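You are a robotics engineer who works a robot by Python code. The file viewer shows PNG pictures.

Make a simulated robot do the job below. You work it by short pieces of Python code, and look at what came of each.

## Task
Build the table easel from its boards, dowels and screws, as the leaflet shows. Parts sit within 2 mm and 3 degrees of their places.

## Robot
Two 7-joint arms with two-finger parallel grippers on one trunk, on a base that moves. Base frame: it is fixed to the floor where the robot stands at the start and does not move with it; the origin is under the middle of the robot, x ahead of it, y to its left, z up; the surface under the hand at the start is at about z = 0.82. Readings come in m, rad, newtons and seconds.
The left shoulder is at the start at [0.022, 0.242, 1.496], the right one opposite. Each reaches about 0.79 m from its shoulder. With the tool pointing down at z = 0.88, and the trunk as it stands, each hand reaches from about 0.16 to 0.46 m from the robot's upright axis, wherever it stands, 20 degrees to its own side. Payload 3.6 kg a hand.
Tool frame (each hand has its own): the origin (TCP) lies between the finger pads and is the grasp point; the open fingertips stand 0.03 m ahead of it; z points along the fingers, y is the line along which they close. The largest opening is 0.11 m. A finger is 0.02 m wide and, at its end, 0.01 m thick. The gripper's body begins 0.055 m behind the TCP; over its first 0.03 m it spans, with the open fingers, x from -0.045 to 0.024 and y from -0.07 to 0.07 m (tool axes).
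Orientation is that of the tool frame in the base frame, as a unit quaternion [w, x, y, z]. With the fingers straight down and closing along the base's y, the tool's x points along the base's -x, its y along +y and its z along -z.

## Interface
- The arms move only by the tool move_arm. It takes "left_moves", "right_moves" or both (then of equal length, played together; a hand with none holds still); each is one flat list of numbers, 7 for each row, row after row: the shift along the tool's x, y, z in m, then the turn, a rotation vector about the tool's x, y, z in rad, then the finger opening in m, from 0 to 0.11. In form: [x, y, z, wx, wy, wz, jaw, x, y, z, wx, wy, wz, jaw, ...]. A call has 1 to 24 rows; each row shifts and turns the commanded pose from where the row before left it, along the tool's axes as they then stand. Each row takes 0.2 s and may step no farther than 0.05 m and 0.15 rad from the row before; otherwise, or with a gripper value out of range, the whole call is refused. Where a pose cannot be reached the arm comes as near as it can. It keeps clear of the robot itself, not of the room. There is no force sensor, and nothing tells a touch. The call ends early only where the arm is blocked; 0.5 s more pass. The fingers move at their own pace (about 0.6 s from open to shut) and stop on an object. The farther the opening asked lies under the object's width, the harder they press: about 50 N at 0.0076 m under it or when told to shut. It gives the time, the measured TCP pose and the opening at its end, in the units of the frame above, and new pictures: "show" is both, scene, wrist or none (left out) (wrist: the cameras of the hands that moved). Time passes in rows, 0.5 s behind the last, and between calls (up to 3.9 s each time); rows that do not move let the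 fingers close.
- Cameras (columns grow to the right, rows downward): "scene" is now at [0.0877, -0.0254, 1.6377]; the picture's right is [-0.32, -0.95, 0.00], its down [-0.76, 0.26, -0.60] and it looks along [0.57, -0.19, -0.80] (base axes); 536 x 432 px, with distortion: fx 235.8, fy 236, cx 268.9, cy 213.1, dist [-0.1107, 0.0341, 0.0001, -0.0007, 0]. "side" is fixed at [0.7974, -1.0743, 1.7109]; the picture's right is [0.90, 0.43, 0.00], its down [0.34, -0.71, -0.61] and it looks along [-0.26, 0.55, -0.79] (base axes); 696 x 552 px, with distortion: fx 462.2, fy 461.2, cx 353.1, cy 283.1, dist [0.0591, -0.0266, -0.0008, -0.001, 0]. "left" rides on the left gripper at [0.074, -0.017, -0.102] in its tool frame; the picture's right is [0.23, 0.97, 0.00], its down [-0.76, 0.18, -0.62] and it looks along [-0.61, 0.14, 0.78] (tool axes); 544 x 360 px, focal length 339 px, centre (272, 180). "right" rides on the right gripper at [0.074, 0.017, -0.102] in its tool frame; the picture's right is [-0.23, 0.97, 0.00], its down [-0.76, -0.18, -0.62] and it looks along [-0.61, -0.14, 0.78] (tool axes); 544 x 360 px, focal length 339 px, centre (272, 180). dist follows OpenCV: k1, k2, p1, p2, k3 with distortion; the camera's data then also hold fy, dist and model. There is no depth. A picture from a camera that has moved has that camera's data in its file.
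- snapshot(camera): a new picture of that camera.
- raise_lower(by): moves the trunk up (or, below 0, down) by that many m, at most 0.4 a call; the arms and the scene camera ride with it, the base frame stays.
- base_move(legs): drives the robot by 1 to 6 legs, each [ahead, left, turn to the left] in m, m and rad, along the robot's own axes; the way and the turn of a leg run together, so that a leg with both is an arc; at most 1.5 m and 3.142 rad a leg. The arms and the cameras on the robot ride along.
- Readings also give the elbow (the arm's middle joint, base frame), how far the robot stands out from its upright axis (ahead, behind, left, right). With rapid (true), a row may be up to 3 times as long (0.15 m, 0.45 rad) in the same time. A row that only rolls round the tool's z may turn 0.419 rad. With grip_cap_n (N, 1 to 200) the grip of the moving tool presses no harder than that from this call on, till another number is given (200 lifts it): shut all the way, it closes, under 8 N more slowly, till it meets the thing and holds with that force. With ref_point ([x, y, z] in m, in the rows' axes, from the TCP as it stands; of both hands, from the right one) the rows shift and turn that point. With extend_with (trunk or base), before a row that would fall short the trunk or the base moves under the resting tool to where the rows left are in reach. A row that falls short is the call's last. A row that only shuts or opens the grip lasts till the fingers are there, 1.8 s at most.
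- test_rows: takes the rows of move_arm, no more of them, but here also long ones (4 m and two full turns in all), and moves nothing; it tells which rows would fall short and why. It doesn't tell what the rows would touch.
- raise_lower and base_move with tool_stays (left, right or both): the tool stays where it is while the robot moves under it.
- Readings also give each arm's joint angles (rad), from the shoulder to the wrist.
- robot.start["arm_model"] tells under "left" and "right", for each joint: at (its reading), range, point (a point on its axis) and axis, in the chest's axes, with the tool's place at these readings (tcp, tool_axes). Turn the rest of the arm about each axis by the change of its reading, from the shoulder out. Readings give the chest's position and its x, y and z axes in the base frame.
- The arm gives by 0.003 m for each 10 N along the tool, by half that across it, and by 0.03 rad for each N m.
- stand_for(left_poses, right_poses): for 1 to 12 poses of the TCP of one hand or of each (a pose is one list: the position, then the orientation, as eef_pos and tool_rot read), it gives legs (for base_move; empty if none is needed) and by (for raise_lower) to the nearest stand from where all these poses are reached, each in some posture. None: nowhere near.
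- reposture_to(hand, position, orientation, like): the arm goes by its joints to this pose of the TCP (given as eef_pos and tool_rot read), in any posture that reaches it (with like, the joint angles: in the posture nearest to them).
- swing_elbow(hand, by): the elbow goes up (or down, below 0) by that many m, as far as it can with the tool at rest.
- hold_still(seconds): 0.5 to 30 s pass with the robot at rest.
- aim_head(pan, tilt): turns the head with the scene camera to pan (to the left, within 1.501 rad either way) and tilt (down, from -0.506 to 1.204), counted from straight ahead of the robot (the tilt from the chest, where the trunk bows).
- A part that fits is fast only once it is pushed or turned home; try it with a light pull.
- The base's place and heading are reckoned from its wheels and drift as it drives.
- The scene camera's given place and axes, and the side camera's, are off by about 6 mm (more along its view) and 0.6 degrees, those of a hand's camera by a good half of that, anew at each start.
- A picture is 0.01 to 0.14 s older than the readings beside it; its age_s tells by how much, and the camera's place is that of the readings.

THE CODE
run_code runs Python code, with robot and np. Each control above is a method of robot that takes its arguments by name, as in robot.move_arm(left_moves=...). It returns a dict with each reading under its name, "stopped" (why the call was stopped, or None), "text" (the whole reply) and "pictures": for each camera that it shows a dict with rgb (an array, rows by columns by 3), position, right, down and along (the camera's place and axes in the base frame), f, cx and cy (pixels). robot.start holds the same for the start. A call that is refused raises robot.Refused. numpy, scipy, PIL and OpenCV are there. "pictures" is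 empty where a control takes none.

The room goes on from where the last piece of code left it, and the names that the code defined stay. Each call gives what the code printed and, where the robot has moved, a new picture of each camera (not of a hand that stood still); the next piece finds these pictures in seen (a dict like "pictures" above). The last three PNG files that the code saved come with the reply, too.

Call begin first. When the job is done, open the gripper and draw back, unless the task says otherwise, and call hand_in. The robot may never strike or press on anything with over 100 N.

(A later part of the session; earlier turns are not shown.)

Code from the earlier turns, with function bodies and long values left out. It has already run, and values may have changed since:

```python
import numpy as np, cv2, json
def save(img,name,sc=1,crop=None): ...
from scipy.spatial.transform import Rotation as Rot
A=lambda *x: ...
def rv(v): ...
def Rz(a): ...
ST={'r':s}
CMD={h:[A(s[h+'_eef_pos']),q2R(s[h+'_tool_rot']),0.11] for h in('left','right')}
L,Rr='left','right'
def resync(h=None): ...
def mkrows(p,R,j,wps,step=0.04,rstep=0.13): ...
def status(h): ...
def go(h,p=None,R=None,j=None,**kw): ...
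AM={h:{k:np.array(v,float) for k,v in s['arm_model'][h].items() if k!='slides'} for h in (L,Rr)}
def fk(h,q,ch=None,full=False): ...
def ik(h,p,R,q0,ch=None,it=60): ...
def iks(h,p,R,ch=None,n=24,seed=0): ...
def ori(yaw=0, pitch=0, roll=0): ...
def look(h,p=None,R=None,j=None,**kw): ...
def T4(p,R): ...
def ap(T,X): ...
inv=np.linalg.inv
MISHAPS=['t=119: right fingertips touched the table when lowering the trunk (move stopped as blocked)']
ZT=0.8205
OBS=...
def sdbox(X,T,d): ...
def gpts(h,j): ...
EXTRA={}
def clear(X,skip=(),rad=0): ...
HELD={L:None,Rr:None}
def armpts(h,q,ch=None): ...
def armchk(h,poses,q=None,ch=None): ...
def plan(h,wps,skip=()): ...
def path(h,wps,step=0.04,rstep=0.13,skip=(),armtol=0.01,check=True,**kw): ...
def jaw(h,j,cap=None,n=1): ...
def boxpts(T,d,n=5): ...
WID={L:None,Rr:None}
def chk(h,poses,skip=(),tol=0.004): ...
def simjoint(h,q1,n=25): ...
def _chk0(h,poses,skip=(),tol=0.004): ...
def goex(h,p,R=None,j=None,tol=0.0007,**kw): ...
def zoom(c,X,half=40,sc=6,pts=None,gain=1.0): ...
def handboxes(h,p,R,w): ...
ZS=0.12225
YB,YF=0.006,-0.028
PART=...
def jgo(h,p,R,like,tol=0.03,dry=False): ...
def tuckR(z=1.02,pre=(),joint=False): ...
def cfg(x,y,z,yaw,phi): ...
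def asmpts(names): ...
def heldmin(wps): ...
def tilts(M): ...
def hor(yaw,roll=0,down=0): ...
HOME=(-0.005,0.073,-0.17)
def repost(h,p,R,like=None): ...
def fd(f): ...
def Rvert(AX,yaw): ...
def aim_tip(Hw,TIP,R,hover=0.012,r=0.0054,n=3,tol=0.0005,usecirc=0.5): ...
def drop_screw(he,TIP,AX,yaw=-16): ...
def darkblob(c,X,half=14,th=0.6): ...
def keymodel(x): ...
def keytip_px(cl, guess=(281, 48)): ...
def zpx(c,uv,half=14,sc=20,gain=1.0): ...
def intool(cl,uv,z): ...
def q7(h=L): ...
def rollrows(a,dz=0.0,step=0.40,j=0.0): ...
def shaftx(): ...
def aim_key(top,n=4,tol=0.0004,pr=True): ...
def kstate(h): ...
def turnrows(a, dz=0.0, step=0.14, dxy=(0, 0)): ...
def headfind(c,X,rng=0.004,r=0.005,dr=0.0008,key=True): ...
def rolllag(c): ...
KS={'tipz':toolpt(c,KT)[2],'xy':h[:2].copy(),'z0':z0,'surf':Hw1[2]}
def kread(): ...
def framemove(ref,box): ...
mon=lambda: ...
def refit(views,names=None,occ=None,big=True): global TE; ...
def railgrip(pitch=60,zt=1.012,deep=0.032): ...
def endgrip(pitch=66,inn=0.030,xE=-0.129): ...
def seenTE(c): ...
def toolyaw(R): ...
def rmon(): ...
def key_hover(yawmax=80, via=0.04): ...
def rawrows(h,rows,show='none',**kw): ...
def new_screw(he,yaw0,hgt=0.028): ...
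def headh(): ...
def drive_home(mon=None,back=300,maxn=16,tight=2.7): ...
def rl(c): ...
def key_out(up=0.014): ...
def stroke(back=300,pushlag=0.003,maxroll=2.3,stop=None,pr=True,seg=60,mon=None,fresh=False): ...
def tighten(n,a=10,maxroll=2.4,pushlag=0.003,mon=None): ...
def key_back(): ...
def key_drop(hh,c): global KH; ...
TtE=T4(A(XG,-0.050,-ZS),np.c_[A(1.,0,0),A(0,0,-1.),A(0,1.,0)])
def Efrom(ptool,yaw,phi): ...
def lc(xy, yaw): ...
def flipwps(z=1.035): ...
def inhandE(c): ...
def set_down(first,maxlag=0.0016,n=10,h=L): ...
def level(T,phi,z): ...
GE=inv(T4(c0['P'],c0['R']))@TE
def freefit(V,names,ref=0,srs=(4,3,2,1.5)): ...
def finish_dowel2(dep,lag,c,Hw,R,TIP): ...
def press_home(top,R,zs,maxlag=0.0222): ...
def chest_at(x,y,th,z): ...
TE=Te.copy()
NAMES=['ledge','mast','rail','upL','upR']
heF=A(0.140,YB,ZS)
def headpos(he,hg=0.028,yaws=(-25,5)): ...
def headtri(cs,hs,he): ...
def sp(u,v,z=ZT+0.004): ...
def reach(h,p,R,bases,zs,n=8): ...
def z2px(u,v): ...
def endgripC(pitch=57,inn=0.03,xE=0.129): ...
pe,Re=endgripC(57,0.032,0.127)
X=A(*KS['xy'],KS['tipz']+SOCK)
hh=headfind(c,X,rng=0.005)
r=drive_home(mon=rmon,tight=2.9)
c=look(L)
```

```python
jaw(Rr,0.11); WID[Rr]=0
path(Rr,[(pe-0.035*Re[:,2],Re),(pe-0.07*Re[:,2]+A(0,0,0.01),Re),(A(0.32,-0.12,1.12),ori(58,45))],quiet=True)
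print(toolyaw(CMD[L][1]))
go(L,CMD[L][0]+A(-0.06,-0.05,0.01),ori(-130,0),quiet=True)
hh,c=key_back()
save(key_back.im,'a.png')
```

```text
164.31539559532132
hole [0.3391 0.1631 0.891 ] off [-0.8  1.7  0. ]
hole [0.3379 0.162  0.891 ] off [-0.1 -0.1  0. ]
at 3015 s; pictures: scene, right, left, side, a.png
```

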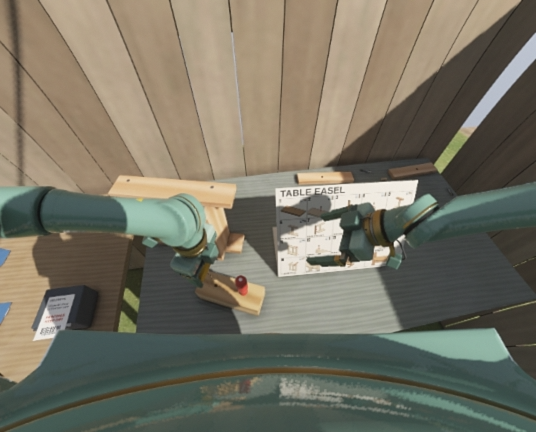

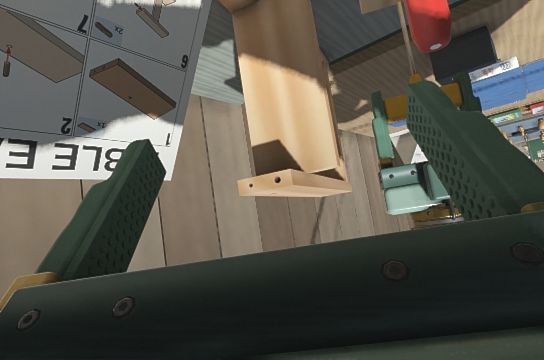

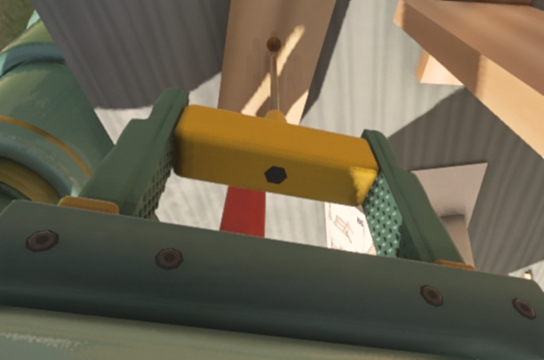

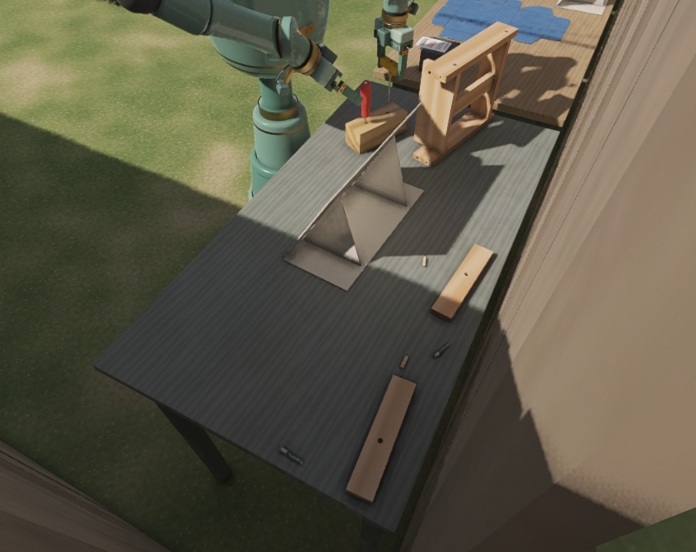

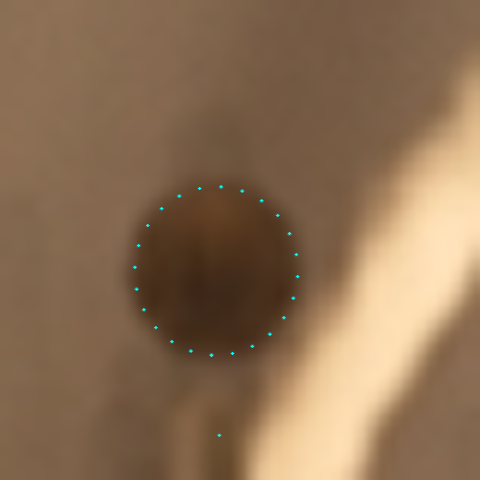

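```python
key_drop(hh,c)
print(list(OBS)); status(L)
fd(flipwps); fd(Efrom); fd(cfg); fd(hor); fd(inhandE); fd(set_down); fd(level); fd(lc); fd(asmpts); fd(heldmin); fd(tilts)
for k,v in PART.items(): print(k,np.round(v[0][:3,3],4),v[1], np.round(v[0][:3,:3]).tolist())
```

```text
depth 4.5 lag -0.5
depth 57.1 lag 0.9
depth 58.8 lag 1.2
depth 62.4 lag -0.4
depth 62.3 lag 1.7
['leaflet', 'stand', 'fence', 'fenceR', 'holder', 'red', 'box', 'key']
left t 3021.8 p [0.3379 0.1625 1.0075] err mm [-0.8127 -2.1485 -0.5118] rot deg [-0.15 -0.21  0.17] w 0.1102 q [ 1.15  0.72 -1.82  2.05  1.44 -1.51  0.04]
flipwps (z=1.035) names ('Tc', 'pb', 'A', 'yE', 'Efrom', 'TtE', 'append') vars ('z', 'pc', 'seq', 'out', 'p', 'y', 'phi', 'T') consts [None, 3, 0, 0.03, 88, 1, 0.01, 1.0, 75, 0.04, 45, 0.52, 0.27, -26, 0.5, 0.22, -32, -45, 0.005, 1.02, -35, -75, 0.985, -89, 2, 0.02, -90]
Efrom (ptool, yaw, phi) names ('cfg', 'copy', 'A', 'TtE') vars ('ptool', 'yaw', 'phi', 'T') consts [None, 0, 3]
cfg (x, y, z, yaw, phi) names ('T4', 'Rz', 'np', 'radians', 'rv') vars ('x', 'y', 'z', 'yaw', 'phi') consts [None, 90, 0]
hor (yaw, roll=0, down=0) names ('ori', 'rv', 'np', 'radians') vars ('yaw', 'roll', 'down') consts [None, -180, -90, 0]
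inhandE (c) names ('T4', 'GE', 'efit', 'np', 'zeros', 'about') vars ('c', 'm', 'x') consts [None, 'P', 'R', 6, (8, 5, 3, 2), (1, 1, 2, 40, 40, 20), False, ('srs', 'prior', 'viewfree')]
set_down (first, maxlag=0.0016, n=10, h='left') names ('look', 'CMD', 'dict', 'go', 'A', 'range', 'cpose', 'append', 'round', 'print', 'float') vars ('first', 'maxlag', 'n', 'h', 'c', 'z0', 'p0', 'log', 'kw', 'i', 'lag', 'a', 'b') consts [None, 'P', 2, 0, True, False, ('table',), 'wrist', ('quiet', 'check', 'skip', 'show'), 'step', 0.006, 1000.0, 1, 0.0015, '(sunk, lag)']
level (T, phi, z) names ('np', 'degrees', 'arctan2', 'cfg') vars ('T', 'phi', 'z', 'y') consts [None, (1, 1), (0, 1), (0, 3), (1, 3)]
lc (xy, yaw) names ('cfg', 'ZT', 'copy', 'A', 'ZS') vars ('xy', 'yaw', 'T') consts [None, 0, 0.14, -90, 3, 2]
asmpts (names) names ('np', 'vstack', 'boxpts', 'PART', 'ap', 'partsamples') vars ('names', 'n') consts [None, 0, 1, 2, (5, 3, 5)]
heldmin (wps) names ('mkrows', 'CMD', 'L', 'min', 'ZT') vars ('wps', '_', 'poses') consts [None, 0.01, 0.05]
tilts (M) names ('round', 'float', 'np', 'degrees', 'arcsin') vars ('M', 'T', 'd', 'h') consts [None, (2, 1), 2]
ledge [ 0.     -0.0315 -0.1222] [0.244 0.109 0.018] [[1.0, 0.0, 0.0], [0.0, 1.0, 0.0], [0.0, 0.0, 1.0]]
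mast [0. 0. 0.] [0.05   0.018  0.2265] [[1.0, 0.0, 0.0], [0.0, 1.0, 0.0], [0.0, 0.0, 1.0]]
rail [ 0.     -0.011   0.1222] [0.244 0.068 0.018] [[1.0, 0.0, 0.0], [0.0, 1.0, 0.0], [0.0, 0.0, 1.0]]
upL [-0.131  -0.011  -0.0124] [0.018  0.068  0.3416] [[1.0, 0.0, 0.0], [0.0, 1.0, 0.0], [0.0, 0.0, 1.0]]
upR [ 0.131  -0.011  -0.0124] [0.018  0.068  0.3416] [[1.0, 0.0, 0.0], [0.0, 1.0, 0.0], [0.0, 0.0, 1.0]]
at 3022 s; pictures: scene, left, side
```

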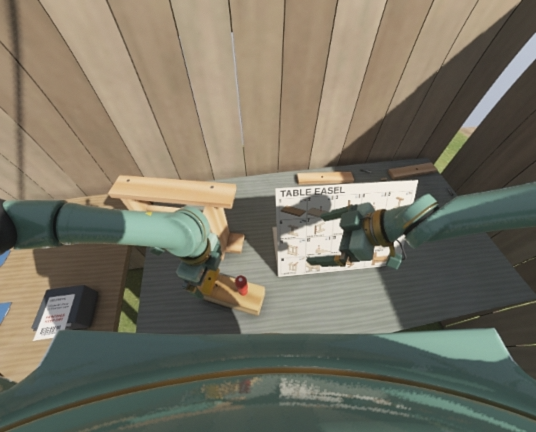

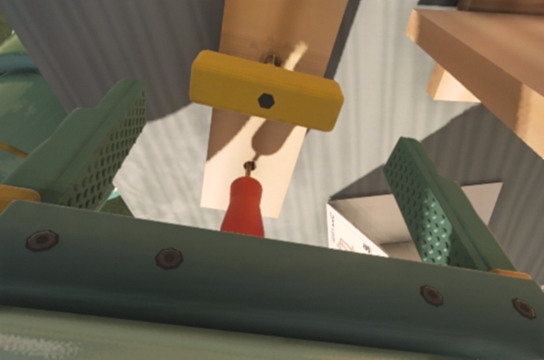

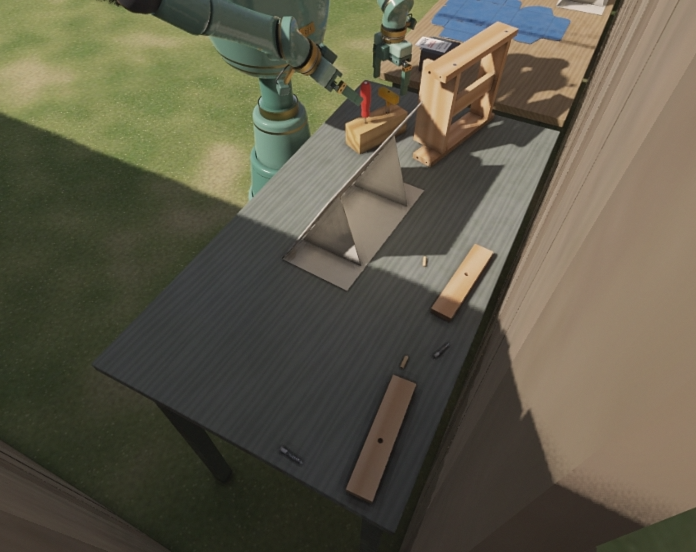

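```python
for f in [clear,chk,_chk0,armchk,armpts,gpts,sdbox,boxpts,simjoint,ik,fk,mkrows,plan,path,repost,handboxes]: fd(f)
print(TtE); print(GE if 'GE' in globals() else None)
T,d=OBS['leaflet']; print(np.round(ap(T,np.array([[sx*d[0]/2,sy*d[1]/2,0] for sx in(-1,1) for sy in (-1,1)])),3))
print(HOME, ST['r']['robot x, y, heading'], ST['r']['chest position'])
```

```text
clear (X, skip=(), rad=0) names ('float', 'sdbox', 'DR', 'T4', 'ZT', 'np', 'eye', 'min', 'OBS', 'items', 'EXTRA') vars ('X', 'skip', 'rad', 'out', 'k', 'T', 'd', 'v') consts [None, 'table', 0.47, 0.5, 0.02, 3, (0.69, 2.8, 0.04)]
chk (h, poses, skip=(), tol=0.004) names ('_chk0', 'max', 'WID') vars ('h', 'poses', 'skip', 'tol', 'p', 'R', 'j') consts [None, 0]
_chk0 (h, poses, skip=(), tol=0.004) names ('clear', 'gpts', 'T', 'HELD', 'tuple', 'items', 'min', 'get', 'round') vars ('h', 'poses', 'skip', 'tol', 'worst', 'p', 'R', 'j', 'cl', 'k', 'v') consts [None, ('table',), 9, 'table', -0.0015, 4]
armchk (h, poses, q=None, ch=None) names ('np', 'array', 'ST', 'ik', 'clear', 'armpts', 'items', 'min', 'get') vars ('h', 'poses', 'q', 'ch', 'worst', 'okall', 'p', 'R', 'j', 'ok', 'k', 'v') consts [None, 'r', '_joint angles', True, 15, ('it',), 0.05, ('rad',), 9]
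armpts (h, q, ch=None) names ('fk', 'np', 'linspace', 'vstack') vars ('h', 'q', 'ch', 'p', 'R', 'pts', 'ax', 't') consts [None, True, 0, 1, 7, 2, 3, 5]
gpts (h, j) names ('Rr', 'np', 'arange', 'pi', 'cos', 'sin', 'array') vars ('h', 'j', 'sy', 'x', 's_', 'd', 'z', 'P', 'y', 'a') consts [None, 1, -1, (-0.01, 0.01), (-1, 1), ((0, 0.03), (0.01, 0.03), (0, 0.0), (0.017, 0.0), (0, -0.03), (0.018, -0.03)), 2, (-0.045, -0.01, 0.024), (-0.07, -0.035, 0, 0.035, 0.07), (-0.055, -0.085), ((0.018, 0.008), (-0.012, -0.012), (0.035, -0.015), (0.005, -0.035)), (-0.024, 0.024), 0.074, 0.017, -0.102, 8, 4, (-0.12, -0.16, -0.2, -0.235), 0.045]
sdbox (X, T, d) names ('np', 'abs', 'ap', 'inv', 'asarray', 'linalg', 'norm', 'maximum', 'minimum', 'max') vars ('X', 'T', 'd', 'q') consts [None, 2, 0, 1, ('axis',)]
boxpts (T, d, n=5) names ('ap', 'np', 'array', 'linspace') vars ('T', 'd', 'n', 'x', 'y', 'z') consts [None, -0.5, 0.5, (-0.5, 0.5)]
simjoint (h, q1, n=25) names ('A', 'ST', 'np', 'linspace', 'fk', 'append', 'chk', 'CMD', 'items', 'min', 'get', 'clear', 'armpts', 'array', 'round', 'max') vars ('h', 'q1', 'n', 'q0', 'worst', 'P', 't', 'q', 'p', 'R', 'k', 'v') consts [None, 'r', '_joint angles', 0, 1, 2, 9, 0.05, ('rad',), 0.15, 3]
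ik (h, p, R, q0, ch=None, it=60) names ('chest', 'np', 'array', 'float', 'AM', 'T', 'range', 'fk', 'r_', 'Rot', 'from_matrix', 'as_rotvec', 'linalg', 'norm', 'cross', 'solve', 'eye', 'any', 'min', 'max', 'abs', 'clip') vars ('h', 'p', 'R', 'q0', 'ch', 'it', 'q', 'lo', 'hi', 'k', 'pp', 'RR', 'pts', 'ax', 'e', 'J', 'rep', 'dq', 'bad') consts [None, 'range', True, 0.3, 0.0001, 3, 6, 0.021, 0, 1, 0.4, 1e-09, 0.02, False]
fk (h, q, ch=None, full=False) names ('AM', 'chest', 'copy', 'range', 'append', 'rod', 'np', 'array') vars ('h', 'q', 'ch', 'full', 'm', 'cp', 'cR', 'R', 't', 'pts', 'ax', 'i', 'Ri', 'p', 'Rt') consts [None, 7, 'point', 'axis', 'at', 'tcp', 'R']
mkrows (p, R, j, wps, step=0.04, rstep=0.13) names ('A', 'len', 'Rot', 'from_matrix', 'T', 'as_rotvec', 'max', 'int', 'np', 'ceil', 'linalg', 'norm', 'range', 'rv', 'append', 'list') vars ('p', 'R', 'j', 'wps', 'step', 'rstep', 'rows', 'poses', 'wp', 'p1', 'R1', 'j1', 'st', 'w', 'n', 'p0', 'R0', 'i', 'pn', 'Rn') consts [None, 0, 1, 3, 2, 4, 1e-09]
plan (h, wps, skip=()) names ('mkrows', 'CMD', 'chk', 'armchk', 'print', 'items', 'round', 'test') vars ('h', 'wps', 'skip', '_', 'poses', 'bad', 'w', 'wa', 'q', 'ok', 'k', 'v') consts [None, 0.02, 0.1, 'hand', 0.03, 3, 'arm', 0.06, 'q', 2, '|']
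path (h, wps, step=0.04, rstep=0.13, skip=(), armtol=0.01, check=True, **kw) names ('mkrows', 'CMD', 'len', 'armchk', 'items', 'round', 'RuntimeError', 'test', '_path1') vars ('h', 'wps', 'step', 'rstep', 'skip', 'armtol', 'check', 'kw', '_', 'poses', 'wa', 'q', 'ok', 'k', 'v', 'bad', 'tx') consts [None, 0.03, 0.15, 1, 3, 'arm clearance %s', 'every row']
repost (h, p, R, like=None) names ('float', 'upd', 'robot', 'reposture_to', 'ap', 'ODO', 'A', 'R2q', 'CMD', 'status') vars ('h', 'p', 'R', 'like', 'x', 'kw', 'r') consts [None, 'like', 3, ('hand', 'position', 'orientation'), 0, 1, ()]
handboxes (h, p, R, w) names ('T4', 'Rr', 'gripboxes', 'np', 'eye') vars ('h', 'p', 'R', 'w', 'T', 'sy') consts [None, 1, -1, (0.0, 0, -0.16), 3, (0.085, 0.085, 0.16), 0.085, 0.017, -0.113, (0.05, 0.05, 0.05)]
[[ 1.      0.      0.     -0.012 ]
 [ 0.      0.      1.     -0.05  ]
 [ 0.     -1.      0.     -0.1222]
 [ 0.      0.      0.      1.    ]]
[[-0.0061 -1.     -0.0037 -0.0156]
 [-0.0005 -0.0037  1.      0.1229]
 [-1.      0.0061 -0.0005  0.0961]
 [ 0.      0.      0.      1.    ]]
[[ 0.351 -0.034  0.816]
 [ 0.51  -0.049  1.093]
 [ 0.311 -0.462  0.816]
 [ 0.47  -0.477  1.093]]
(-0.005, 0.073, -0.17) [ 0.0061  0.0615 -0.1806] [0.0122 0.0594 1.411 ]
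at 3022 s; pictures: none, as the robot has not moved
```

```python
ZD=ZT+0.1584
b=ST['r']['robot x, y, heading']
PART['footL']=(T4(A(-0.131,-0.011,-0.1922),np.eye(3)),A(0.049,0.236,0.018),[])
PART['footR']=(T4(A(0.131,-0.011,-0.1922),np.eye(3)),A(0.049,0.236,0.018),[])
print(len(PART['upL']),PART['upL'][2])
def steadyD(T,pitch=70,up=False,zE=-0.148,xE=-0.119):
    y=np.degrees(np.arctan2(T[1,1],T[0,1]))
    R=ori(y+90,pitch)
    if up: R=R@Rz(np.pi)
    tip=ap(T,A(xE,-0.011,zE))
    return tip-0.03*R[:,2],R
def handclear(h,p,R,j,boxes):
    X=gpts(h,j)@R.T+p
    return {k:round(float(sdbox(X,T,d).min()),3) for k,(T,d) in boxes.items()}
for (x,y,yw) in [(0.56,0.24,-16),(0.585,0.24,-8),(0.58,0.25,0),(0.56,0.255,-5),(0.60,0.24,-16)]:
    T=cfg(x,y,ZD,yw,180)
    bx={n:(T@PART[n][0],PART[n][1]) for n in ('ledge','footL')}; bx['leaflet']=OBS['leaflet']
    for pitch in (70,80):
        p,R=steadyD(T,pitch)
        out=[]
        for zc in (1.45,1.52):
            s=iks(Rr,p,R,ch=chest_at(b[0],b[1],b[2],zc),n=8)
            out.append((zc,round(s[0][0],2),np.round(s[0][1],1).tolist()) if s else (zc,None))
        print((x,y,yw),pitch,np.round(p,3),handclear(Rr,p,R,0.09,bx),out)
    for sx in (-1,1):
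        X=ap(T,A(sx*0.131,YB,-0.2012))+A(0,0,0.04+0.1245)
        s=iks(L,X,ori(-60,0),ch=chest_at(b[0],b[1],b[2],1.52),n=6)
        print('   key',np.round(X,3),[(round(a[0],2),np.round(a[1],1).tolist()) for a in s[:2]])
```

```text
3 [(array([-0.009 , -0.017 , -0.1098]), array([-1.,  0.,  0.]), 0.0051), (array([-0.009 , -0.017 ,  0.1347]), array([-1.,  0.,  0.]), 0.0051), (array([ 0.    , -0.017 , -0.1708]), array([ 0.,  0., -1.]), 0.0037), (array([ 0.    ,  0.017 , -0.1708]), array([ 0.,  0., -1.]), 0.0022), (array([ 0.009 ,  0.017 , -0.1098]), array([1., 0., 0.]), 0.0037), (array([0.009 , 0.017 , 0.1347]), array([1., 0., 0.]), 0.0037)]
(0.56, 0.24, -16) 70 [0.509 0.102 1.137] {'ledge': 0.007, 'footL': 0.016, 'leaflet': 0.016} [(1.45, 0.54, [1.0, 0.1, -1.4, 1.1, -1.1, 0.6, 1.6]), (1.52, 0.39, [0.8, -0.0, -1.2, 0.7, -1.1, 0.8, 1.3])]
(0.56, 0.24, -16) 80 [0.508 0.1   1.132] {'ledge': 0.007, 'footL': 0.02, 'leaflet': 0.015} [(1.45, 0.48, [0.8, 0.1, -1.1, 1.0, -1.1, 0.8, 1.3]), (1.52, 0.27, [0.8, -0.1, -1.0, 0.5, -1.1, 1.0, 0.9])]
   key [0.53  0.112 1.345] [(0.17, [1.4, 0.4, -1.2, 1.4, -2.7, 2.3, 2.3]), (0.02, [1.3, 0.4, -1.1, 1.4, -2.8, 2.4, 2.2])]
   key [0.602 0.364 1.345] [(0.15, [1.3, 0.8, -1.0, 1.2, -2.7, 2.3, 1.7]), (0.05, [1.1, 0.7, -0.5, 1.2, 2.8, 2.8, 1.2])]
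(0.585, 0.24, -8) 70 [0.554 0.096 1.137] {'ledge': 0.007, 'footL': 0.016, 'leaflet': 0.003} [(1.45, None), (1.52, None)]
(0.585, 0.24, -8) 80 [0.553 0.094 1.132] {'ledge': 0.007, 'footL': 0.02, 'leaflet': 0.002} [(1.45, None), (1.52, None)]
   key [0.573 0.109 1.345] [(0.18, [1.4, 0.4, -1.2, 1.2, -2.7, 2.3, 2.2]), (0.06, [1.2, 0.2, -0.7, 1.2, 2.7, 2.8, 1.7])]
   key [0.609 0.369 1.345] [(0.15, [1.3, 0.8, -1.0, 1.1, -2.7, 2.3, 1.7]), (0.07, [1.1, 0.6, -0.5, 1.1, 2.8, 2.7, 1.2])]
(0.58, 0.25, 0) 70 [0.569 0.103 1.137] {'ledge': 0.007, 'footL': 0.016, 'leaflet': 0.019} [(1.45, None), (1.52, None)]
(0.58, 0.25, 0) 80 [0.569 0.101 1.132] {'ledge': 0.007, 'footL': 0.02, 'leaflet': 0.017} [(1.45, None), (1.52, None)]
   key [0.586 0.119 1.345] [(0.18, [1.4, 0.3, -1.2, 1.1, -2.7, 2.3, 2.2]), (0.08, [1.2, 0.2, -0.7, 1.1, 2.7, 2.8, 1.6])]
   key [0.586 0.381 1.345] [(0.15, [1.3, 0.9, -1.0, 1.3, -2.7, 2.3, 1.7]), (0.03, [1.1, 0.7, -0.5, 1.3, 2.8, 2.8, 1.2])]
(0.56, 0.255, -5) 70 [0.536 0.109 1.137] {'ledge': 0.007, 'footL': 0.016, 'leaflet': 0.016} [(1.45, 0.24, [1.1, -0.2, -1.2, 0.4, -1.1, 1.2, 1.1]), (1.52, None)]
(0.56, 0.255, -5) 80 [0.536 0.108 1.132] {'ledge': 0.007, 'footL': 0.02, 'leaflet': 0.015} [(1.45, None), (1.52, None)]
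   key [0.555 0.124 1.345] [(0.18, [1.4, 0.4, -1.2, 1.3, -2.7, 2.3, 2.3]), (0.03, [1.2, 0.3, -0.8, 1.3, 2.8, 2.8, 1.7])]
   key [0.577 0.385 1.345] [(0.16, [1.3, 0.9, -1.0, 1.3, -2.7, 2.3, 1.7]), (0.03, [1.0, 0.8, -0.5, 1.3, 2.8, 2.8, 1.2])]
(0.6, 0.24, -16) 70 [0.549 0.102 1.137] {'ledge': 0.007, 'footL': 0.016, 'leaflet': 0.01} [(1.45, 0.39, [1.0, -0.0, -1.3, 0.8, -1.1, 0.8, 1.4]), (1.52, None)]
(0.6, 0.24, -16) 80 [0.548 0.1   1.132] {'ledge': 0.007, 'footL': 0.02, 'leaflet': 0.006} [(1.45, 0.31, [0.9, -0.1, -1.1, 0.6, -1.0, 1.0, 1.1]), (1.52, None)]
   key [0.57  0.112 1.345] [(0.18, [1.4, 0.4, -1.2, 1.2, -2.7, 2.3, 2.2]), (0.05, [1.2, 0.2, -0.7, 1.2, 2.8, 2.8, 1.7])]
   key [0.642 0.364 1.345] [(0.18, [1.2, 0.4, -0.2, 0.8, 2.4, 2.7, 1.0]), (0.18, [1.2, 0.2, 0.4, 0.8, 1.6, 2.7, 0.7])]
at 3022 s; pictures: none, as the robot has not moved
```

```python
TtE=T4(A(0.07,-0.047,-ZS),np.array([[1.,0,0],[0,0,1],[0,-1,0]]))
def edgepose(pxy,yaw,phi,gap):
    T=cfg(0,0,0,yaw,phi); e=ap(T,A(-0.14,-0.011,0.1584))
    T[:3,3]=A(pxy[0],pxy[1],ZT+gap)-e
    return T
yE=np.degrees(np.arctan2(TE[1,1],TE[0,1]))
piv0=ap(TE,A(-0.14,-0.011,0.1584)); TD=cfg(0.575,0.245,ZD,-16,-180); piv1=ap(TD,A(-0.14,-0.011,0.1584))
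print(piv0,piv1,yE)
def flipCD(piv0,yE):
    out=[]
    for th,s,gap in [(4,0.005,0),(10,0.02,0),(18,0.05,0.001),(26,0.09,0.008),(35,0.2,0.018),(45,0.35,0.022),(56,0.52,0.022),(68,0.72,0.022),(80,0.9,0.024),(90,1,0.024)]:
        T=edgepose(piv0[:2]+(piv1[:2]-piv0[:2])*s,yE+(-16-yE)*s,-90-th,gap)
        out.append(T)
    return out
Ts=flipCD(piv0,yE)
Tg=TE@TtE
wps=[((T@TtE)[:3,3],(T@TtE)[:3,:3]) for T in Ts]
print(np.round(Tg[:3,3],3),[np.round(w[0],3) for w in wps])
sv=dict(EXTRA); EXTRA.clear()
APT=asmpts(NAMES)
for T in [TE]+Ts:
    c1=clear(ap(T,APT)); Tt=T@TtE; c2=clear(ap(Tt,gpts(L,0.018)))
    print({k:round(v,3) for k,v in c1.items() if v<0.06},{k:round(v,3) for k,v in c2.items() if v<0.05})
pre=Tg[:3,3]-0.085*Tg[:3,2]
for zc in (1.35,1.41):
    ch=chest_at(b[0],b[1],b[2],zc)
    for m,q in iks(L,Tg[:3,3],Tg[:3,:3],ch=ch,n=16)[:8]:
        qq=q; mm_=9; okall=True; lo,hi=AM[L]['range'].T; wa={}
        for p,R in wps:
            qq,ok=ik(L,p,R,qq,ch=ch)[:2]; okall&=bool(ok); mm_=min(mm_,np.minimum(qq-lo,hi-qq).min())
        print(zc,round(m,2),np.round(q,1),'->',np.round(qq,1),okall,round(mm_,2))
EXTRA.update(sv)
```

```text
[0.5932 0.3967 0.8219] [0.5258 0.1135 0.8205] -16.81903072128257
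[0.478 0.139 1.032] [array([0.482, 0.152, 1.05 ]), array([0.488, 0.172, 1.076]), array([0.497, 0.2  , 1.108]), array([0.506, 0.228, 1.14 ]), array([0.514, 0.246, 1.171]), array([0.521, 0.26 , 1.189]), array([0.528, 0.276, 1.193]), array([0.535, 0.289, 1.181]), array([0.542, 0.304, 1.157]), array([0.549, 0.325, 1.125])]
{'table': 0.001, 'holder': 0.057, 'key': 0.057} {'key': 0.029}
{'table': 0.0, 'holder': 0.057, 'key': 0.058} {'key': 0.049}
{'table': 0.0, 'holder': 0.057, 'key': 0.058} {}
{'table': 0.001, 'key': 0.059} {}
{'table': 0.008} {}
{'table': 0.018} {}
{'table': 0.022} {}
{'table': 0.022} {}
{'table': 0.022} {}
{'table': 0.024} {}
{'table': 0.024} {}
1.35 0.62 [ 0.   0.5 -0.7  1.9  1.7  0.8  1.4] -> [-0.1  0.7 -0.1  2.   2.7  0.3  2.6] True 0.18
1.35 0.62 [ 0.6  0.7 -1.5  1.9  1.7  1.4  1.5] -> [-0.1  0.8 -0.2  2.   2.4  0.4  3. ] True 0.04
1.35 0.62 [ 0.8  0.7 -1.7  1.9  1.7  1.6  1.5] -> [-0.1  0.8 -0.2  2.   2.4  0.4  3. ] True 0.05
1.35 0.49 [-0.2  0.1 -0.3  1.9  2.   0.2  1.1] -> [-0.1  0.7 -0.   2.   2.8  0.3  2.4] True 0.02
1.35 0.3 [-0.2 -0.1 -0.1  1.9  0.4 -0.1  2.6] -> [-0.1  0.8 -0.2  2.   2.4  0.4  3. ] False 0.02
1.35 0.29 [-0.2 -0.  -0.2  1.9  2.6  0.1  0.4] -> [-0.1  0.7 -0.   2.   2.8  0.3  2.4] True 0.02
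1.35 0.28 [-0.2 -0.1 -0.1  1.9  0.7 -0.1  2.4] -> [-0.1  0.8 -0.2  2.   2.4  0.4  3. ] False 0.02
1.35 0.25 [-0.2 -0.2 -0.1  1.9  0.9 -0.1  2.1] -> [-0.1  0.8 -0.2  2.   2.4  0.4  3. ] False 0.02
1.41 0.85 [ 0.6  0.7 -1.6  1.7  1.6  1.4  1.7] -> [-0.1  0.6 -0.   1.8  2.2  0.1  3. ] True 0.02
1.41 0.85 [ 0.1  0.5 -0.8  1.7  1.4  0.8  1.7] -> [-0.1  0.6 -0.   1.8  2.2  0.1  3. ] True 0.02
1.41 0.57 [-0.2  0.2 -0.4  1.7 -1.9 -0.3 -1. ] -> [ 0.2 -0.3  0.8  1.8 -2.3  1.1 -0.1] True 0.06
1.41 0.56 [-0.2  0.2 -0.3  1.7  1.1  0.3  2. ] -> [-0.1  0.6 -0.   1.8  2.2  0.1  3. ] False 0.02
1.41 0.46 [-0.2  0.1 -0.2  1.7  0.8  0.2  2.3] -> [-0.1  0.6 -0.   1.8  2.2  0.1  3. ] False 0.02
1.41 0.43 [-0.2  0.  -0.2  1.7  0.6  0.2  2.4] -> [-0.1  0.6 -0.   1.8  2.2  0.1  3. ] False 0.02
1.41 0.34 [-0.2 -0.  -0.2  1.7  0.4  0.2  2.7] -> [-0.1  0.6 -0.   1.8  2.2  0.1  3. ] False 0.02
1.41 0.29 [ 1.1  0.5 -2.3  1.7  1.7  1.9  1.7] -> [-0.1  0.6 -0.   1.8  2.2  0.1  3. ] True 0.02
at 3022 s; pictures: none, as the robot has not moved
```

```python
lo,hi=AM[L]['range'].T
print(np.round(lo,2),np.round(hi,2))
sv=dict(EXTRA); EXTRA.clear()
for zc in (1.35,1.41,1.45):
    ch=chest_at(b[0],b[1],b[2],zc)
    for q0 in ([0.6,0.7,-1.6,1.7,-1.54,-1.4,-1.44],[0.8,1.1,-1.7,1.9,-1.5,-1.5,-1.2],[0.3,0.9,-1.1,1.8,-1.7,-1.0,-1.3],[0.7,1.2,-1.6,1.9,1.6,1.3,1.2]):
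        q,ok=ik(L,Tg[:3,3],Tg[:3,:3],A(*q0),ch=ch,it=100)[:2]
        qq=q; mm_=np.minimum(qq-lo,hi-qq).min(); okall=bool(ok); wa={}
        for k,v in clear(armpts(L,q,ch),rad=0.05).items(): wa[k]=min(wa.get(k,9),v)
        for p,R in wps:
            qq,ok=ik(L,p,R,qq,ch=ch)[:2]; okall&=bool(ok); mm_=min(mm_,np.minimum(qq-lo,hi-qq).min())
        print(zc,np.round(q,1),'->',np.round(qq,1),okall,round(mm_,2),{k:round(v,3) for k,v in wa.items() if v<0.08})
EXTRA.update(sv)
status(L)
```

```text
[-1.15 -0.4  -2.57  0.03 -2.86 -2.86 -3.  ] [2.97 2.57 2.57 2.51 2.86 2.86 3.  ]
1.35 [ 0.4  0.7 -1.3  1.9 -0.8 -1.2 -1. ] -> [ 0.1  1.2 -0.6  2.  -0.8 -0.7  0.6] True 0.25 {'red': 0.051, 'key': 0.026}
1.35 [ 0.6  0.7 -1.5  1.9 -0.7 -1.4 -0.9] -> [ 0.4  1.3 -1.   2.  -0.8 -0.8  0.8] True 0.25 {'red': 0.051, 'key': 0.026}
1.35 [ 0.1  0.6 -0.9  1.9 -1.  -0.9 -1.2] -> [-0.1  0.7 -0.1  2.  -0.3 -0.3 -0.4] True 0.25 {'red': 0.051, 'key': 0.026}
1.35 [ 0.6  0.7 -1.6  1.9  1.7  1.4  1.5] -> [-0.1  0.8 -0.2  2.   2.4  0.4  2.9] True 0.02 {'red': 0.051, 'key': 0.026}
1.41 [ 0.4  0.6 -1.3  1.7 -0.9 -1.2 -0.8] -> [ 0.2  1.1 -0.8  1.8 -1.1 -0.7  0.9] True 0.39 {'red': 0.051, 'key': 0.026}
1.41 [ 0.5  0.7 -1.5  1.7 -0.8 -1.4 -0.7] -> [ 0.4  1.2 -1.1  1.8 -1.  -0.9  1. ] True 0.39 {'red': 0.051, 'key': 0.026}
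1.41 [ 0.2  0.5 -1.   1.7 -1.2 -0.9 -0.9] -> [-0.1  0.6 -0.1  1.8 -1.  -0.1  0.1] True 0.39 {'red': 0.051, 'key': 0.026}
1.41 [ 0.6  0.7 -1.6  1.7  1.6  1.4  1.7] -> [-0.1  0.6 -0.   1.8  2.2  0.1  3. ] True 0.02 {'red': 0.051, 'key': 0.026}
1.45 [ 0.4  0.6 -1.3  1.5 -1.  -1.2 -0.6] -> [ 0.2  1.  -0.9  1.7 -1.2 -0.8  1. ] True 0.5 {'red': 0.051, 'key': 0.026}
1.45 [ 0.5  0.6 -1.6  1.5 -0.8 -1.4 -0.6] -> [ 0.4  1.1 -1.2  1.7 -1.1 -0.9  1.1] True 0.5 {'red': 0.051, 'key': 0.026}
1.45 [ 0.2  0.5 -1.   1.5 -1.3 -1.  -0.8] -> [-0.1  0.7 -0.3  1.7 -1.6 -0.4  0.9] True 0.5 {'red': 0.051, 'key': 0.026}
1.45 [ 0.6  0.6 -1.6  1.5  1.5  1.4  1.8] -> [-0.1  0.4  0.1  1.7  2.2 -0.1  3. ] True 0.02 {'red': 0.051, 'key': 0.026}
left t 3021.8 p [0.3379 0.1625 1.0075] err mm [-0.8127 -2.1485 -0.5118] rot deg [-0.15 -0.21  0.17] w 0.1102 q [ 1.15  0.72 -1.82  2.05  1.44 -1.51  0.04]
at 3022 s; pictures: none, as the robot has not moved
```

```python
path(Rr,[(A(0.3,-0.24,1.06),ori(35,10))],quiet=True); tuckR()
path(L,[(A(0.33,0.17,1.10),CMD[L][1]),(A(0.33,0.22,1.20),ori(-110,0))],j=0.05,quiet=True) if False else None
go(L,A(0.33,0.17,1.10),quiet=True)
go(L,A(0.33,0.23,1.20),ori(-110,0),j=0.05,quiet=True)
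status(L)
Rg=Tg[:3,:3]; pg=Tg[:3,3]
p0=pg-0.10*Rg[:,2]+A(0.01,0.03,0.13)
jgo(L,p0,Rg,[0.5,1.1,-1.4,2.1,-0.7,-1.4,-1.0],dry=True)
wp2=[(A(0.35,0.23,1.2),Rg@rv(A(0,np.radians(-45),0))),(p0,Rg)]
print(np.round(wp2[0][1][:,2],2))
```

```text
left t 3027.5 p [0.3292 0.2285 1.1989] err mm [-0.8018 -1.4534 -1.1   ] rot deg [-0.19 -0.12  0.19] w 0.0504 q [ 1.66  1.06 -1.72  2.45  2.08 -1.79  0.21]
True [ 0.4   1.03 -1.41  2.37 -0.66 -1.51 -0.95] {'red': 0.113, 'ledge': 0.043, 'mast': 0.138, 'upR': 0.033} [0.3284 0.1975 1.1311] [0.4389 0.2297 1.1991] gap 0.4242133753360875
[ 0.68 -0.2  -0.71]
at 3027 s; pictures: scene, right, left, side
```

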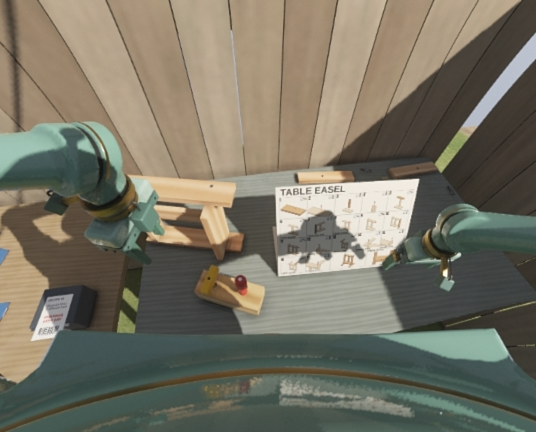

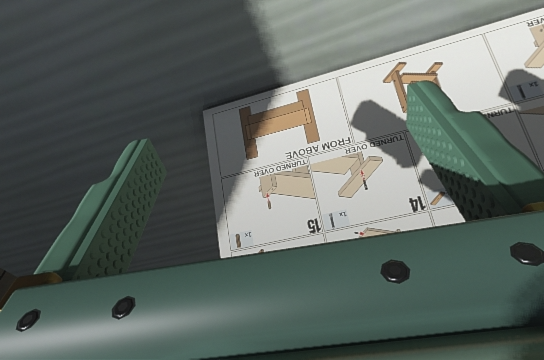

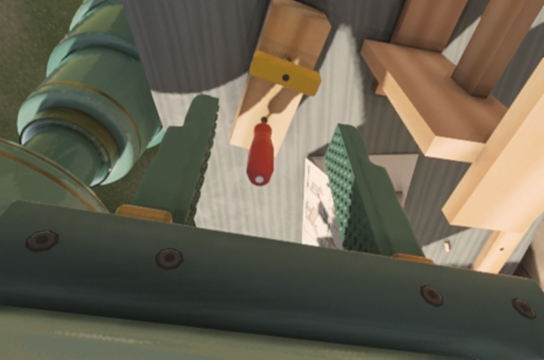

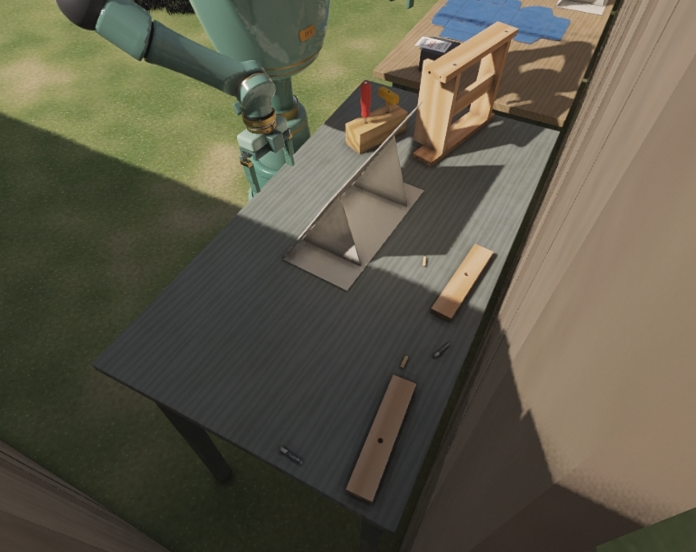

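```python
go(L,A(0.35,0.25,1.25),quiet=True)
p0=pg-0.085*Rg[:,2]+A(0.02,0.04,0.19)
jgo(L,p0,Rg,[0.5,1.2,-1.4,2.2,-0.7,-1.4,-1.0],dry=True)
jgo(L,p0,Rg,[0.5,1.2,-1.4,2.2,-0.7,-1.4,-1.0])
p1=pg-0.085*Rg[:,2]
plan(L,[(p1+A(0,0,0.06),Rg),(p1,Rg)])
```

```text
False [ 0.5   1.11 -1.3   2.49 -0.46 -1.47 -1.06] {'ledge': 0.096, 'rail': 0.142, 'upR': 0.057} [0.3484 0.2029 1.1796] [0.4577 0.2484 1.2501] gap 0.44004224069375797
False [ 0.5   1.11 -1.3   2.49 -0.46 -1.47 -1.06] {'ledge': 0.096, 'rail': 0.142, 'upR': 0.057} [0.3484 0.2029 1.1796] [0.4577 0.2484 1.2501] gap 0.44004224069375797
Traceback (most recent call last):
  File "code276", line 4, in <module>
    jgo(L,p0,Rg,[0.5,1.2,-1.4,2.2,-0.7,-1.4,-1.0])
    ~~~^^^^^^^^^^^^^^^^^^^^^^^^^^^^^^^^^^^^^^^^^^^
  File "code77", line 8, in jgo
    raise RuntimeError('jgo clearance')
RuntimeError: jgo clearance
at 3028 s; pictures: scene, left, side
```

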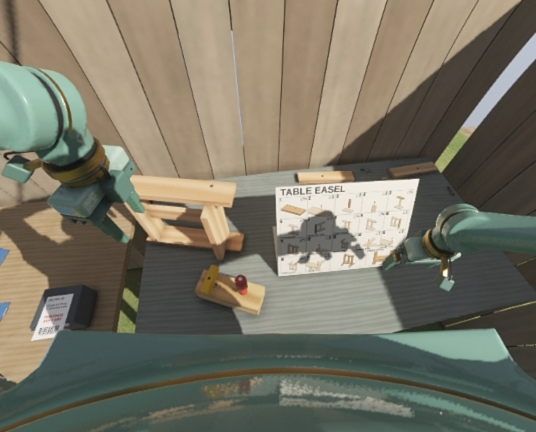

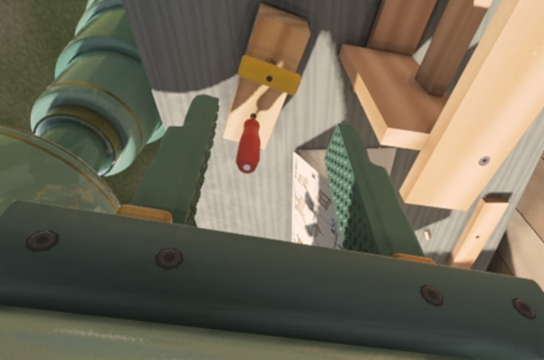

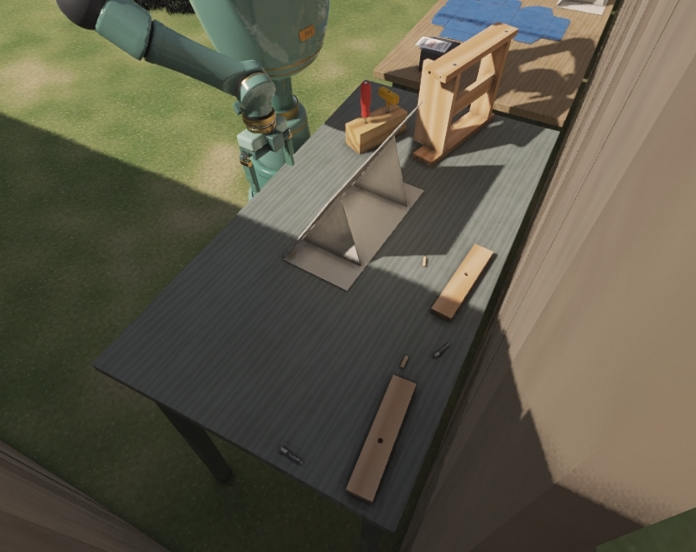

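```python
p0=A(0.405,0.185,1.185)
jgo(L,p0,Rg,[0.5,1.1,-1.4,2.3,-0.6,-1.4,-1.0],dry=True)
jgo(L,p0,Rg,[0.5,1.1,-1.4,2.3,-0.6,-1.4,-1.0])
p1=pg-0.085*Rg[:,2]
plan(L,[(p1+A(0,0,0.06),Rg),(p1,Rg)])
```

```text
True [ 0.46  1.01 -1.39  2.41 -0.56 -1.52 -1.02] {'red': 0.13, 'ledge': 0.07, 'rail': 0.137, 'upR': 0.038} [0.3484 0.185  1.1589] [0.4595 0.2484 1.2501] gap 0.4161342919056913
left t 3031.8 p [0.404  0.186  1.1857] err mm [-1.0428  0.9696  0.7   ] rot deg [ 0.28  0.04 -0.14] w 0.0504 q [ 0.43  1.01 -1.35  2.41 -0.57 -1.49 -1.05]
hand {'red': 0.02, 'key': 0.029, 'ledge': 0.023} arm {} q [ 0.32  0.76 -1.46  1.86 -0.89 -1.47 -0.71] True | every row is in reach
at 3032 s; pictures: scene, left, side
```

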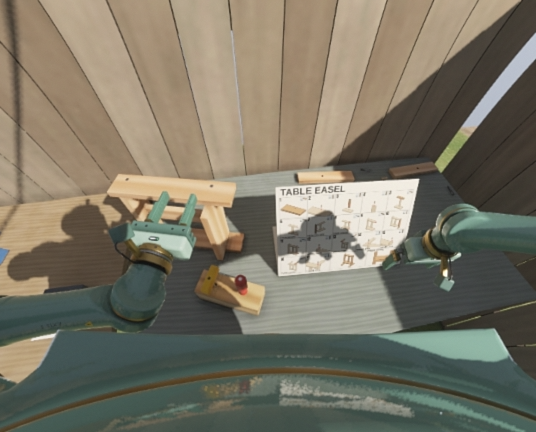

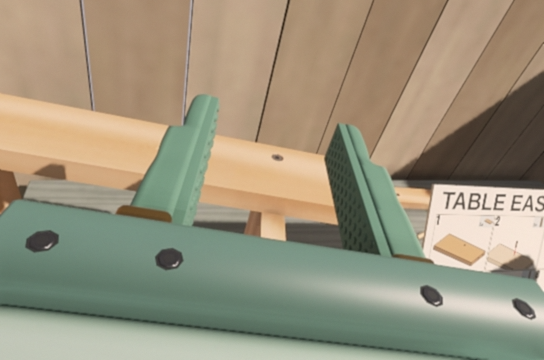

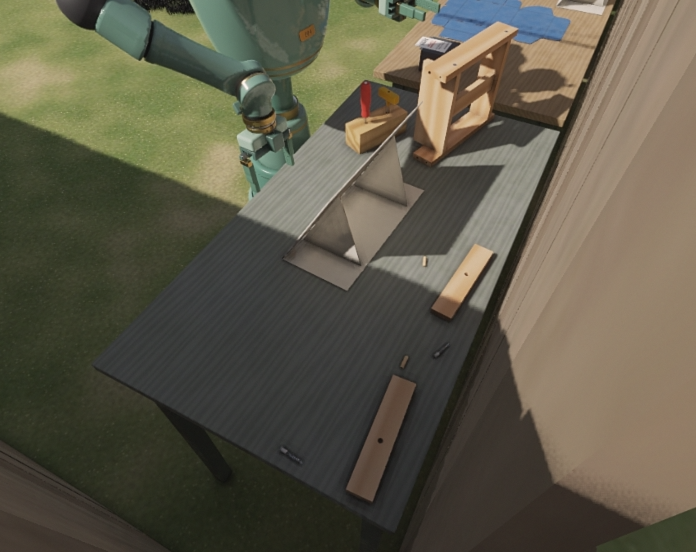

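```python
c0=look(L,p1+A(0,0.01,0.06),Rg)
c1=look(L,p1+A(0,0.004,0.004),Rg)
refit([c0,c1],NAMES)
Tg=TE@TtE; pg,Rg=Tg[:3,3],Tg[:3,:3]
print(pg)
```

```text
frame moved [ -5.1   1.6 -14.5]
fit n 462 med px 0.22 in 0.95 x [ 2.73 -0.47 -0.88  1.55 -1.15 14.22] sd [0.45 0.4  0.28 1.15 1.25 1.95]
[0.4753 0.1396 1.0309]
at 3035 s; pictures: scene, left, side, s.png
```

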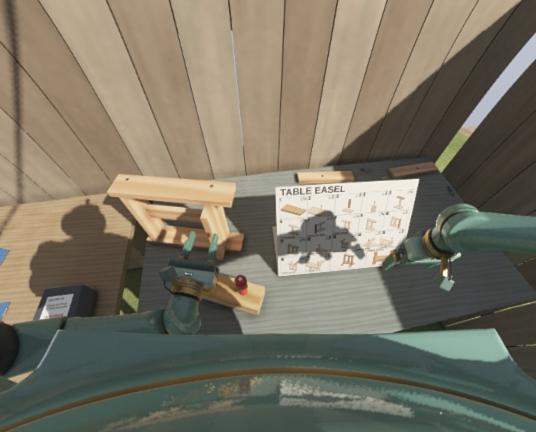

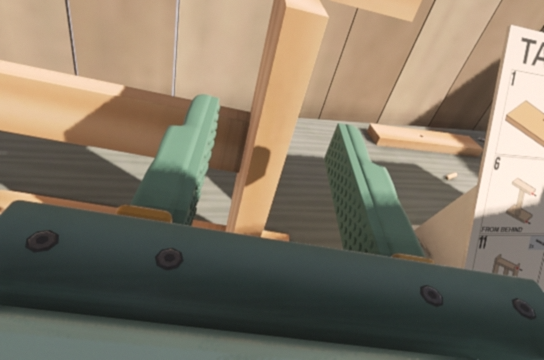

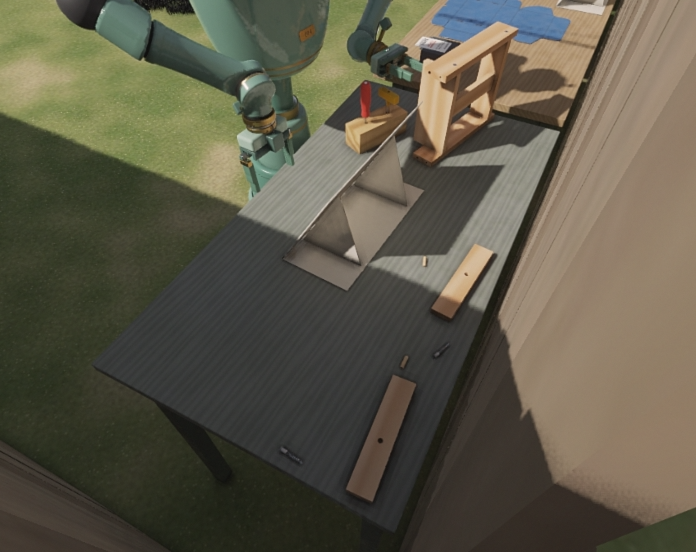

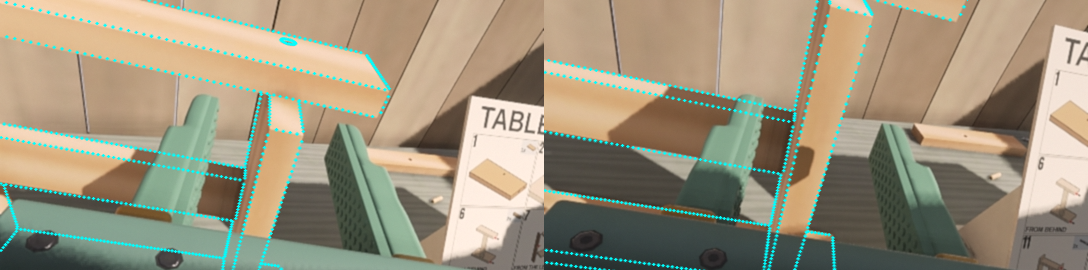

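```python
Rg=level(TE,-90,TE[2,3])[:3,:3]@TtE[:3,:3]
off=-0.0007*Rg[:,1]
path(L,[(pg-0.04*Rg[:,2]+off,Rg)],step=0.02,quiet=True)
c=goex(L,pg+off,Rg)
Ts_=seenTE(c); print('ledge in tool',np.round(ap(inv(T4(c['P'],c['R'])),ap(Ts_,TtE[:3,3]))*1e3,1))
jaw(L,0.026)
jaw(L,0.0,cap=200); WID[L]=ST['r']['left_width']; print(WID)
c=look(L); status(L)
GE=inv(T4(c['P'],c['R']))@TE
G2=inhandE(c); print(G2); print(GE)
```

```text
fit n 104 med px 0.24 in 0.93 x [ 1.35 -0.38 -0.43  3.89] sd [0.24 0.21 0.09 1.68]
ledge in tool [-0.3  0.8  1.3]
{'left': 0.0177, 'right': 0}
left t 3039.3 p [0.4758 0.1397 1.0307] err mm [ 0.3317 -0.5921 -0.2468] rot deg [-0.    0.    0.12] w 0.0177 q [ 0.45  0.65 -1.4   1.67 -0.85 -1.29 -0.75]
fit n 103 med px 0.23 in 0.82 x [ 1.53 -0.21 -0.53  0.69  1.16  3.54] sd [0.29 0.43 0.15 3.52 2.46 4.29]
[[ 0.0013  0.9581  0.2863  0.5567]
 [-0.002  -0.2863  0.9581  0.2432]
 [ 1.     -0.0018  0.0016  0.9605]
 [ 0.      0.      0.      1.    ]]
[[ 1.     -0.      0.0015 -0.0696]
 [ 0.0015  0.0018 -1.     -0.1219]
 [ 0.      1.      0.0018  0.0471]
 [ 0.      0.      0.      1.    ]]
at 3039 s; pictures: scene, left, side
```

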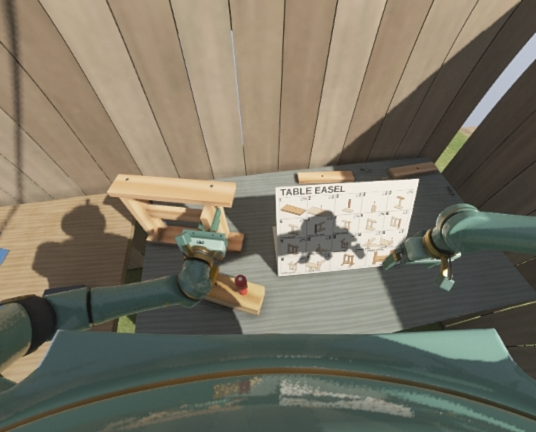

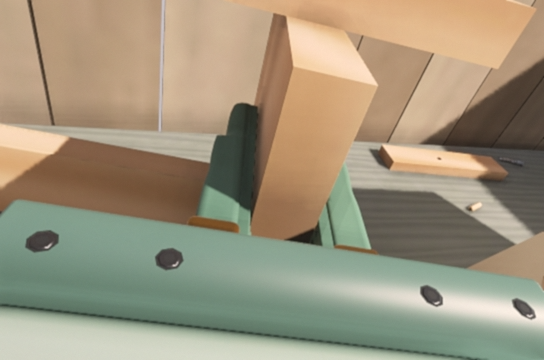

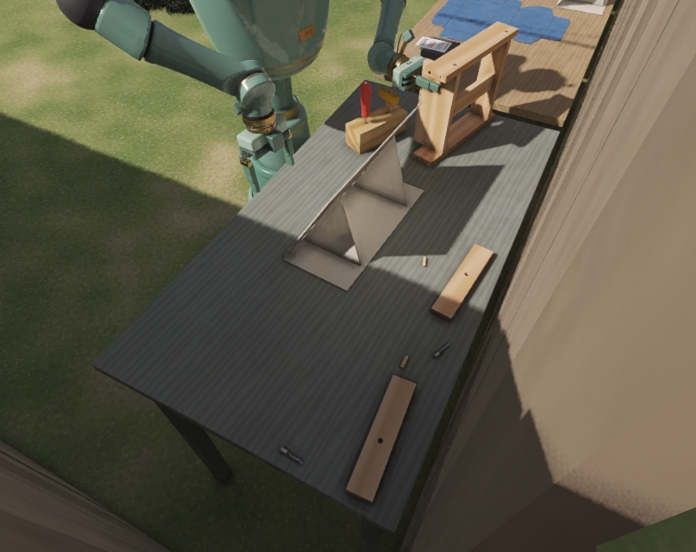

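```python
EXTRA.clear(); HELD[L]=ap(GE,APT)
TEl=level(TE,-90,TE[2,3])
yE=np.degrees(np.arctan2(TE[1,1],TE[0,1]))
piv0=ap(TE,A(-0.14,-0.011,0.1584))
Ts=flipCD(piv0,yE)
Gi=inv(GE)
wps=[((T@Gi)[:3,3],(T@Gi)[:3,:3]) for T in Ts]
plan(L,wps,skip=('table',))
path(L,wps[:3],step=0.012,rstep=0.04,skip=('table',))
def slip(c):
    Tn=inhandE(c); G=inv(T4(c['P'],c['R']))@Tn
    D=inv(GE)@G
    print('slip mm',np.round(ap(G,TtE[:3,3])*1e3-ap(GE,TtE[:3,3])*1e3,1),'deg (E axes)',np.round(np.degrees(Rot.from_matrix(D[:3,:3]).as_rotvec()),2),'low',round((ap(Tn,APT)[:,2].min()-ZT)*1e3,1),'w',ST['r']['left_width'])
    return Tn
c=look(L); Tn=slip(c)
```

```text
hand {} arm {'key': 0.034} q [ 0.28  1.13 -0.93  1.83 -1.   -0.82  0.93] True | every row is in reach
left t 3042.2 p [0.495  0.2018 1.1078] err mm [-0.0967  0.6712  0.148 ] rot deg [0.18 0.36 0.27] w 0.0177 q [ 0.47  0.92 -1.29  1.96 -0.73 -1.2  -0.56]
fit n 88 med px 0.17 in 0.97 x [ 1.46 -0.38 -0.58  2.07  0.9   4.12] sd [0.31 0.48 0.1  3.7  1.69 5.23]
slip mm [-0.5 -0.2  1.5] deg (E axes) [0.25 0.1  0.01] low 0.3 w 0.0177
at 3043 s; pictures: scene, left, side
```

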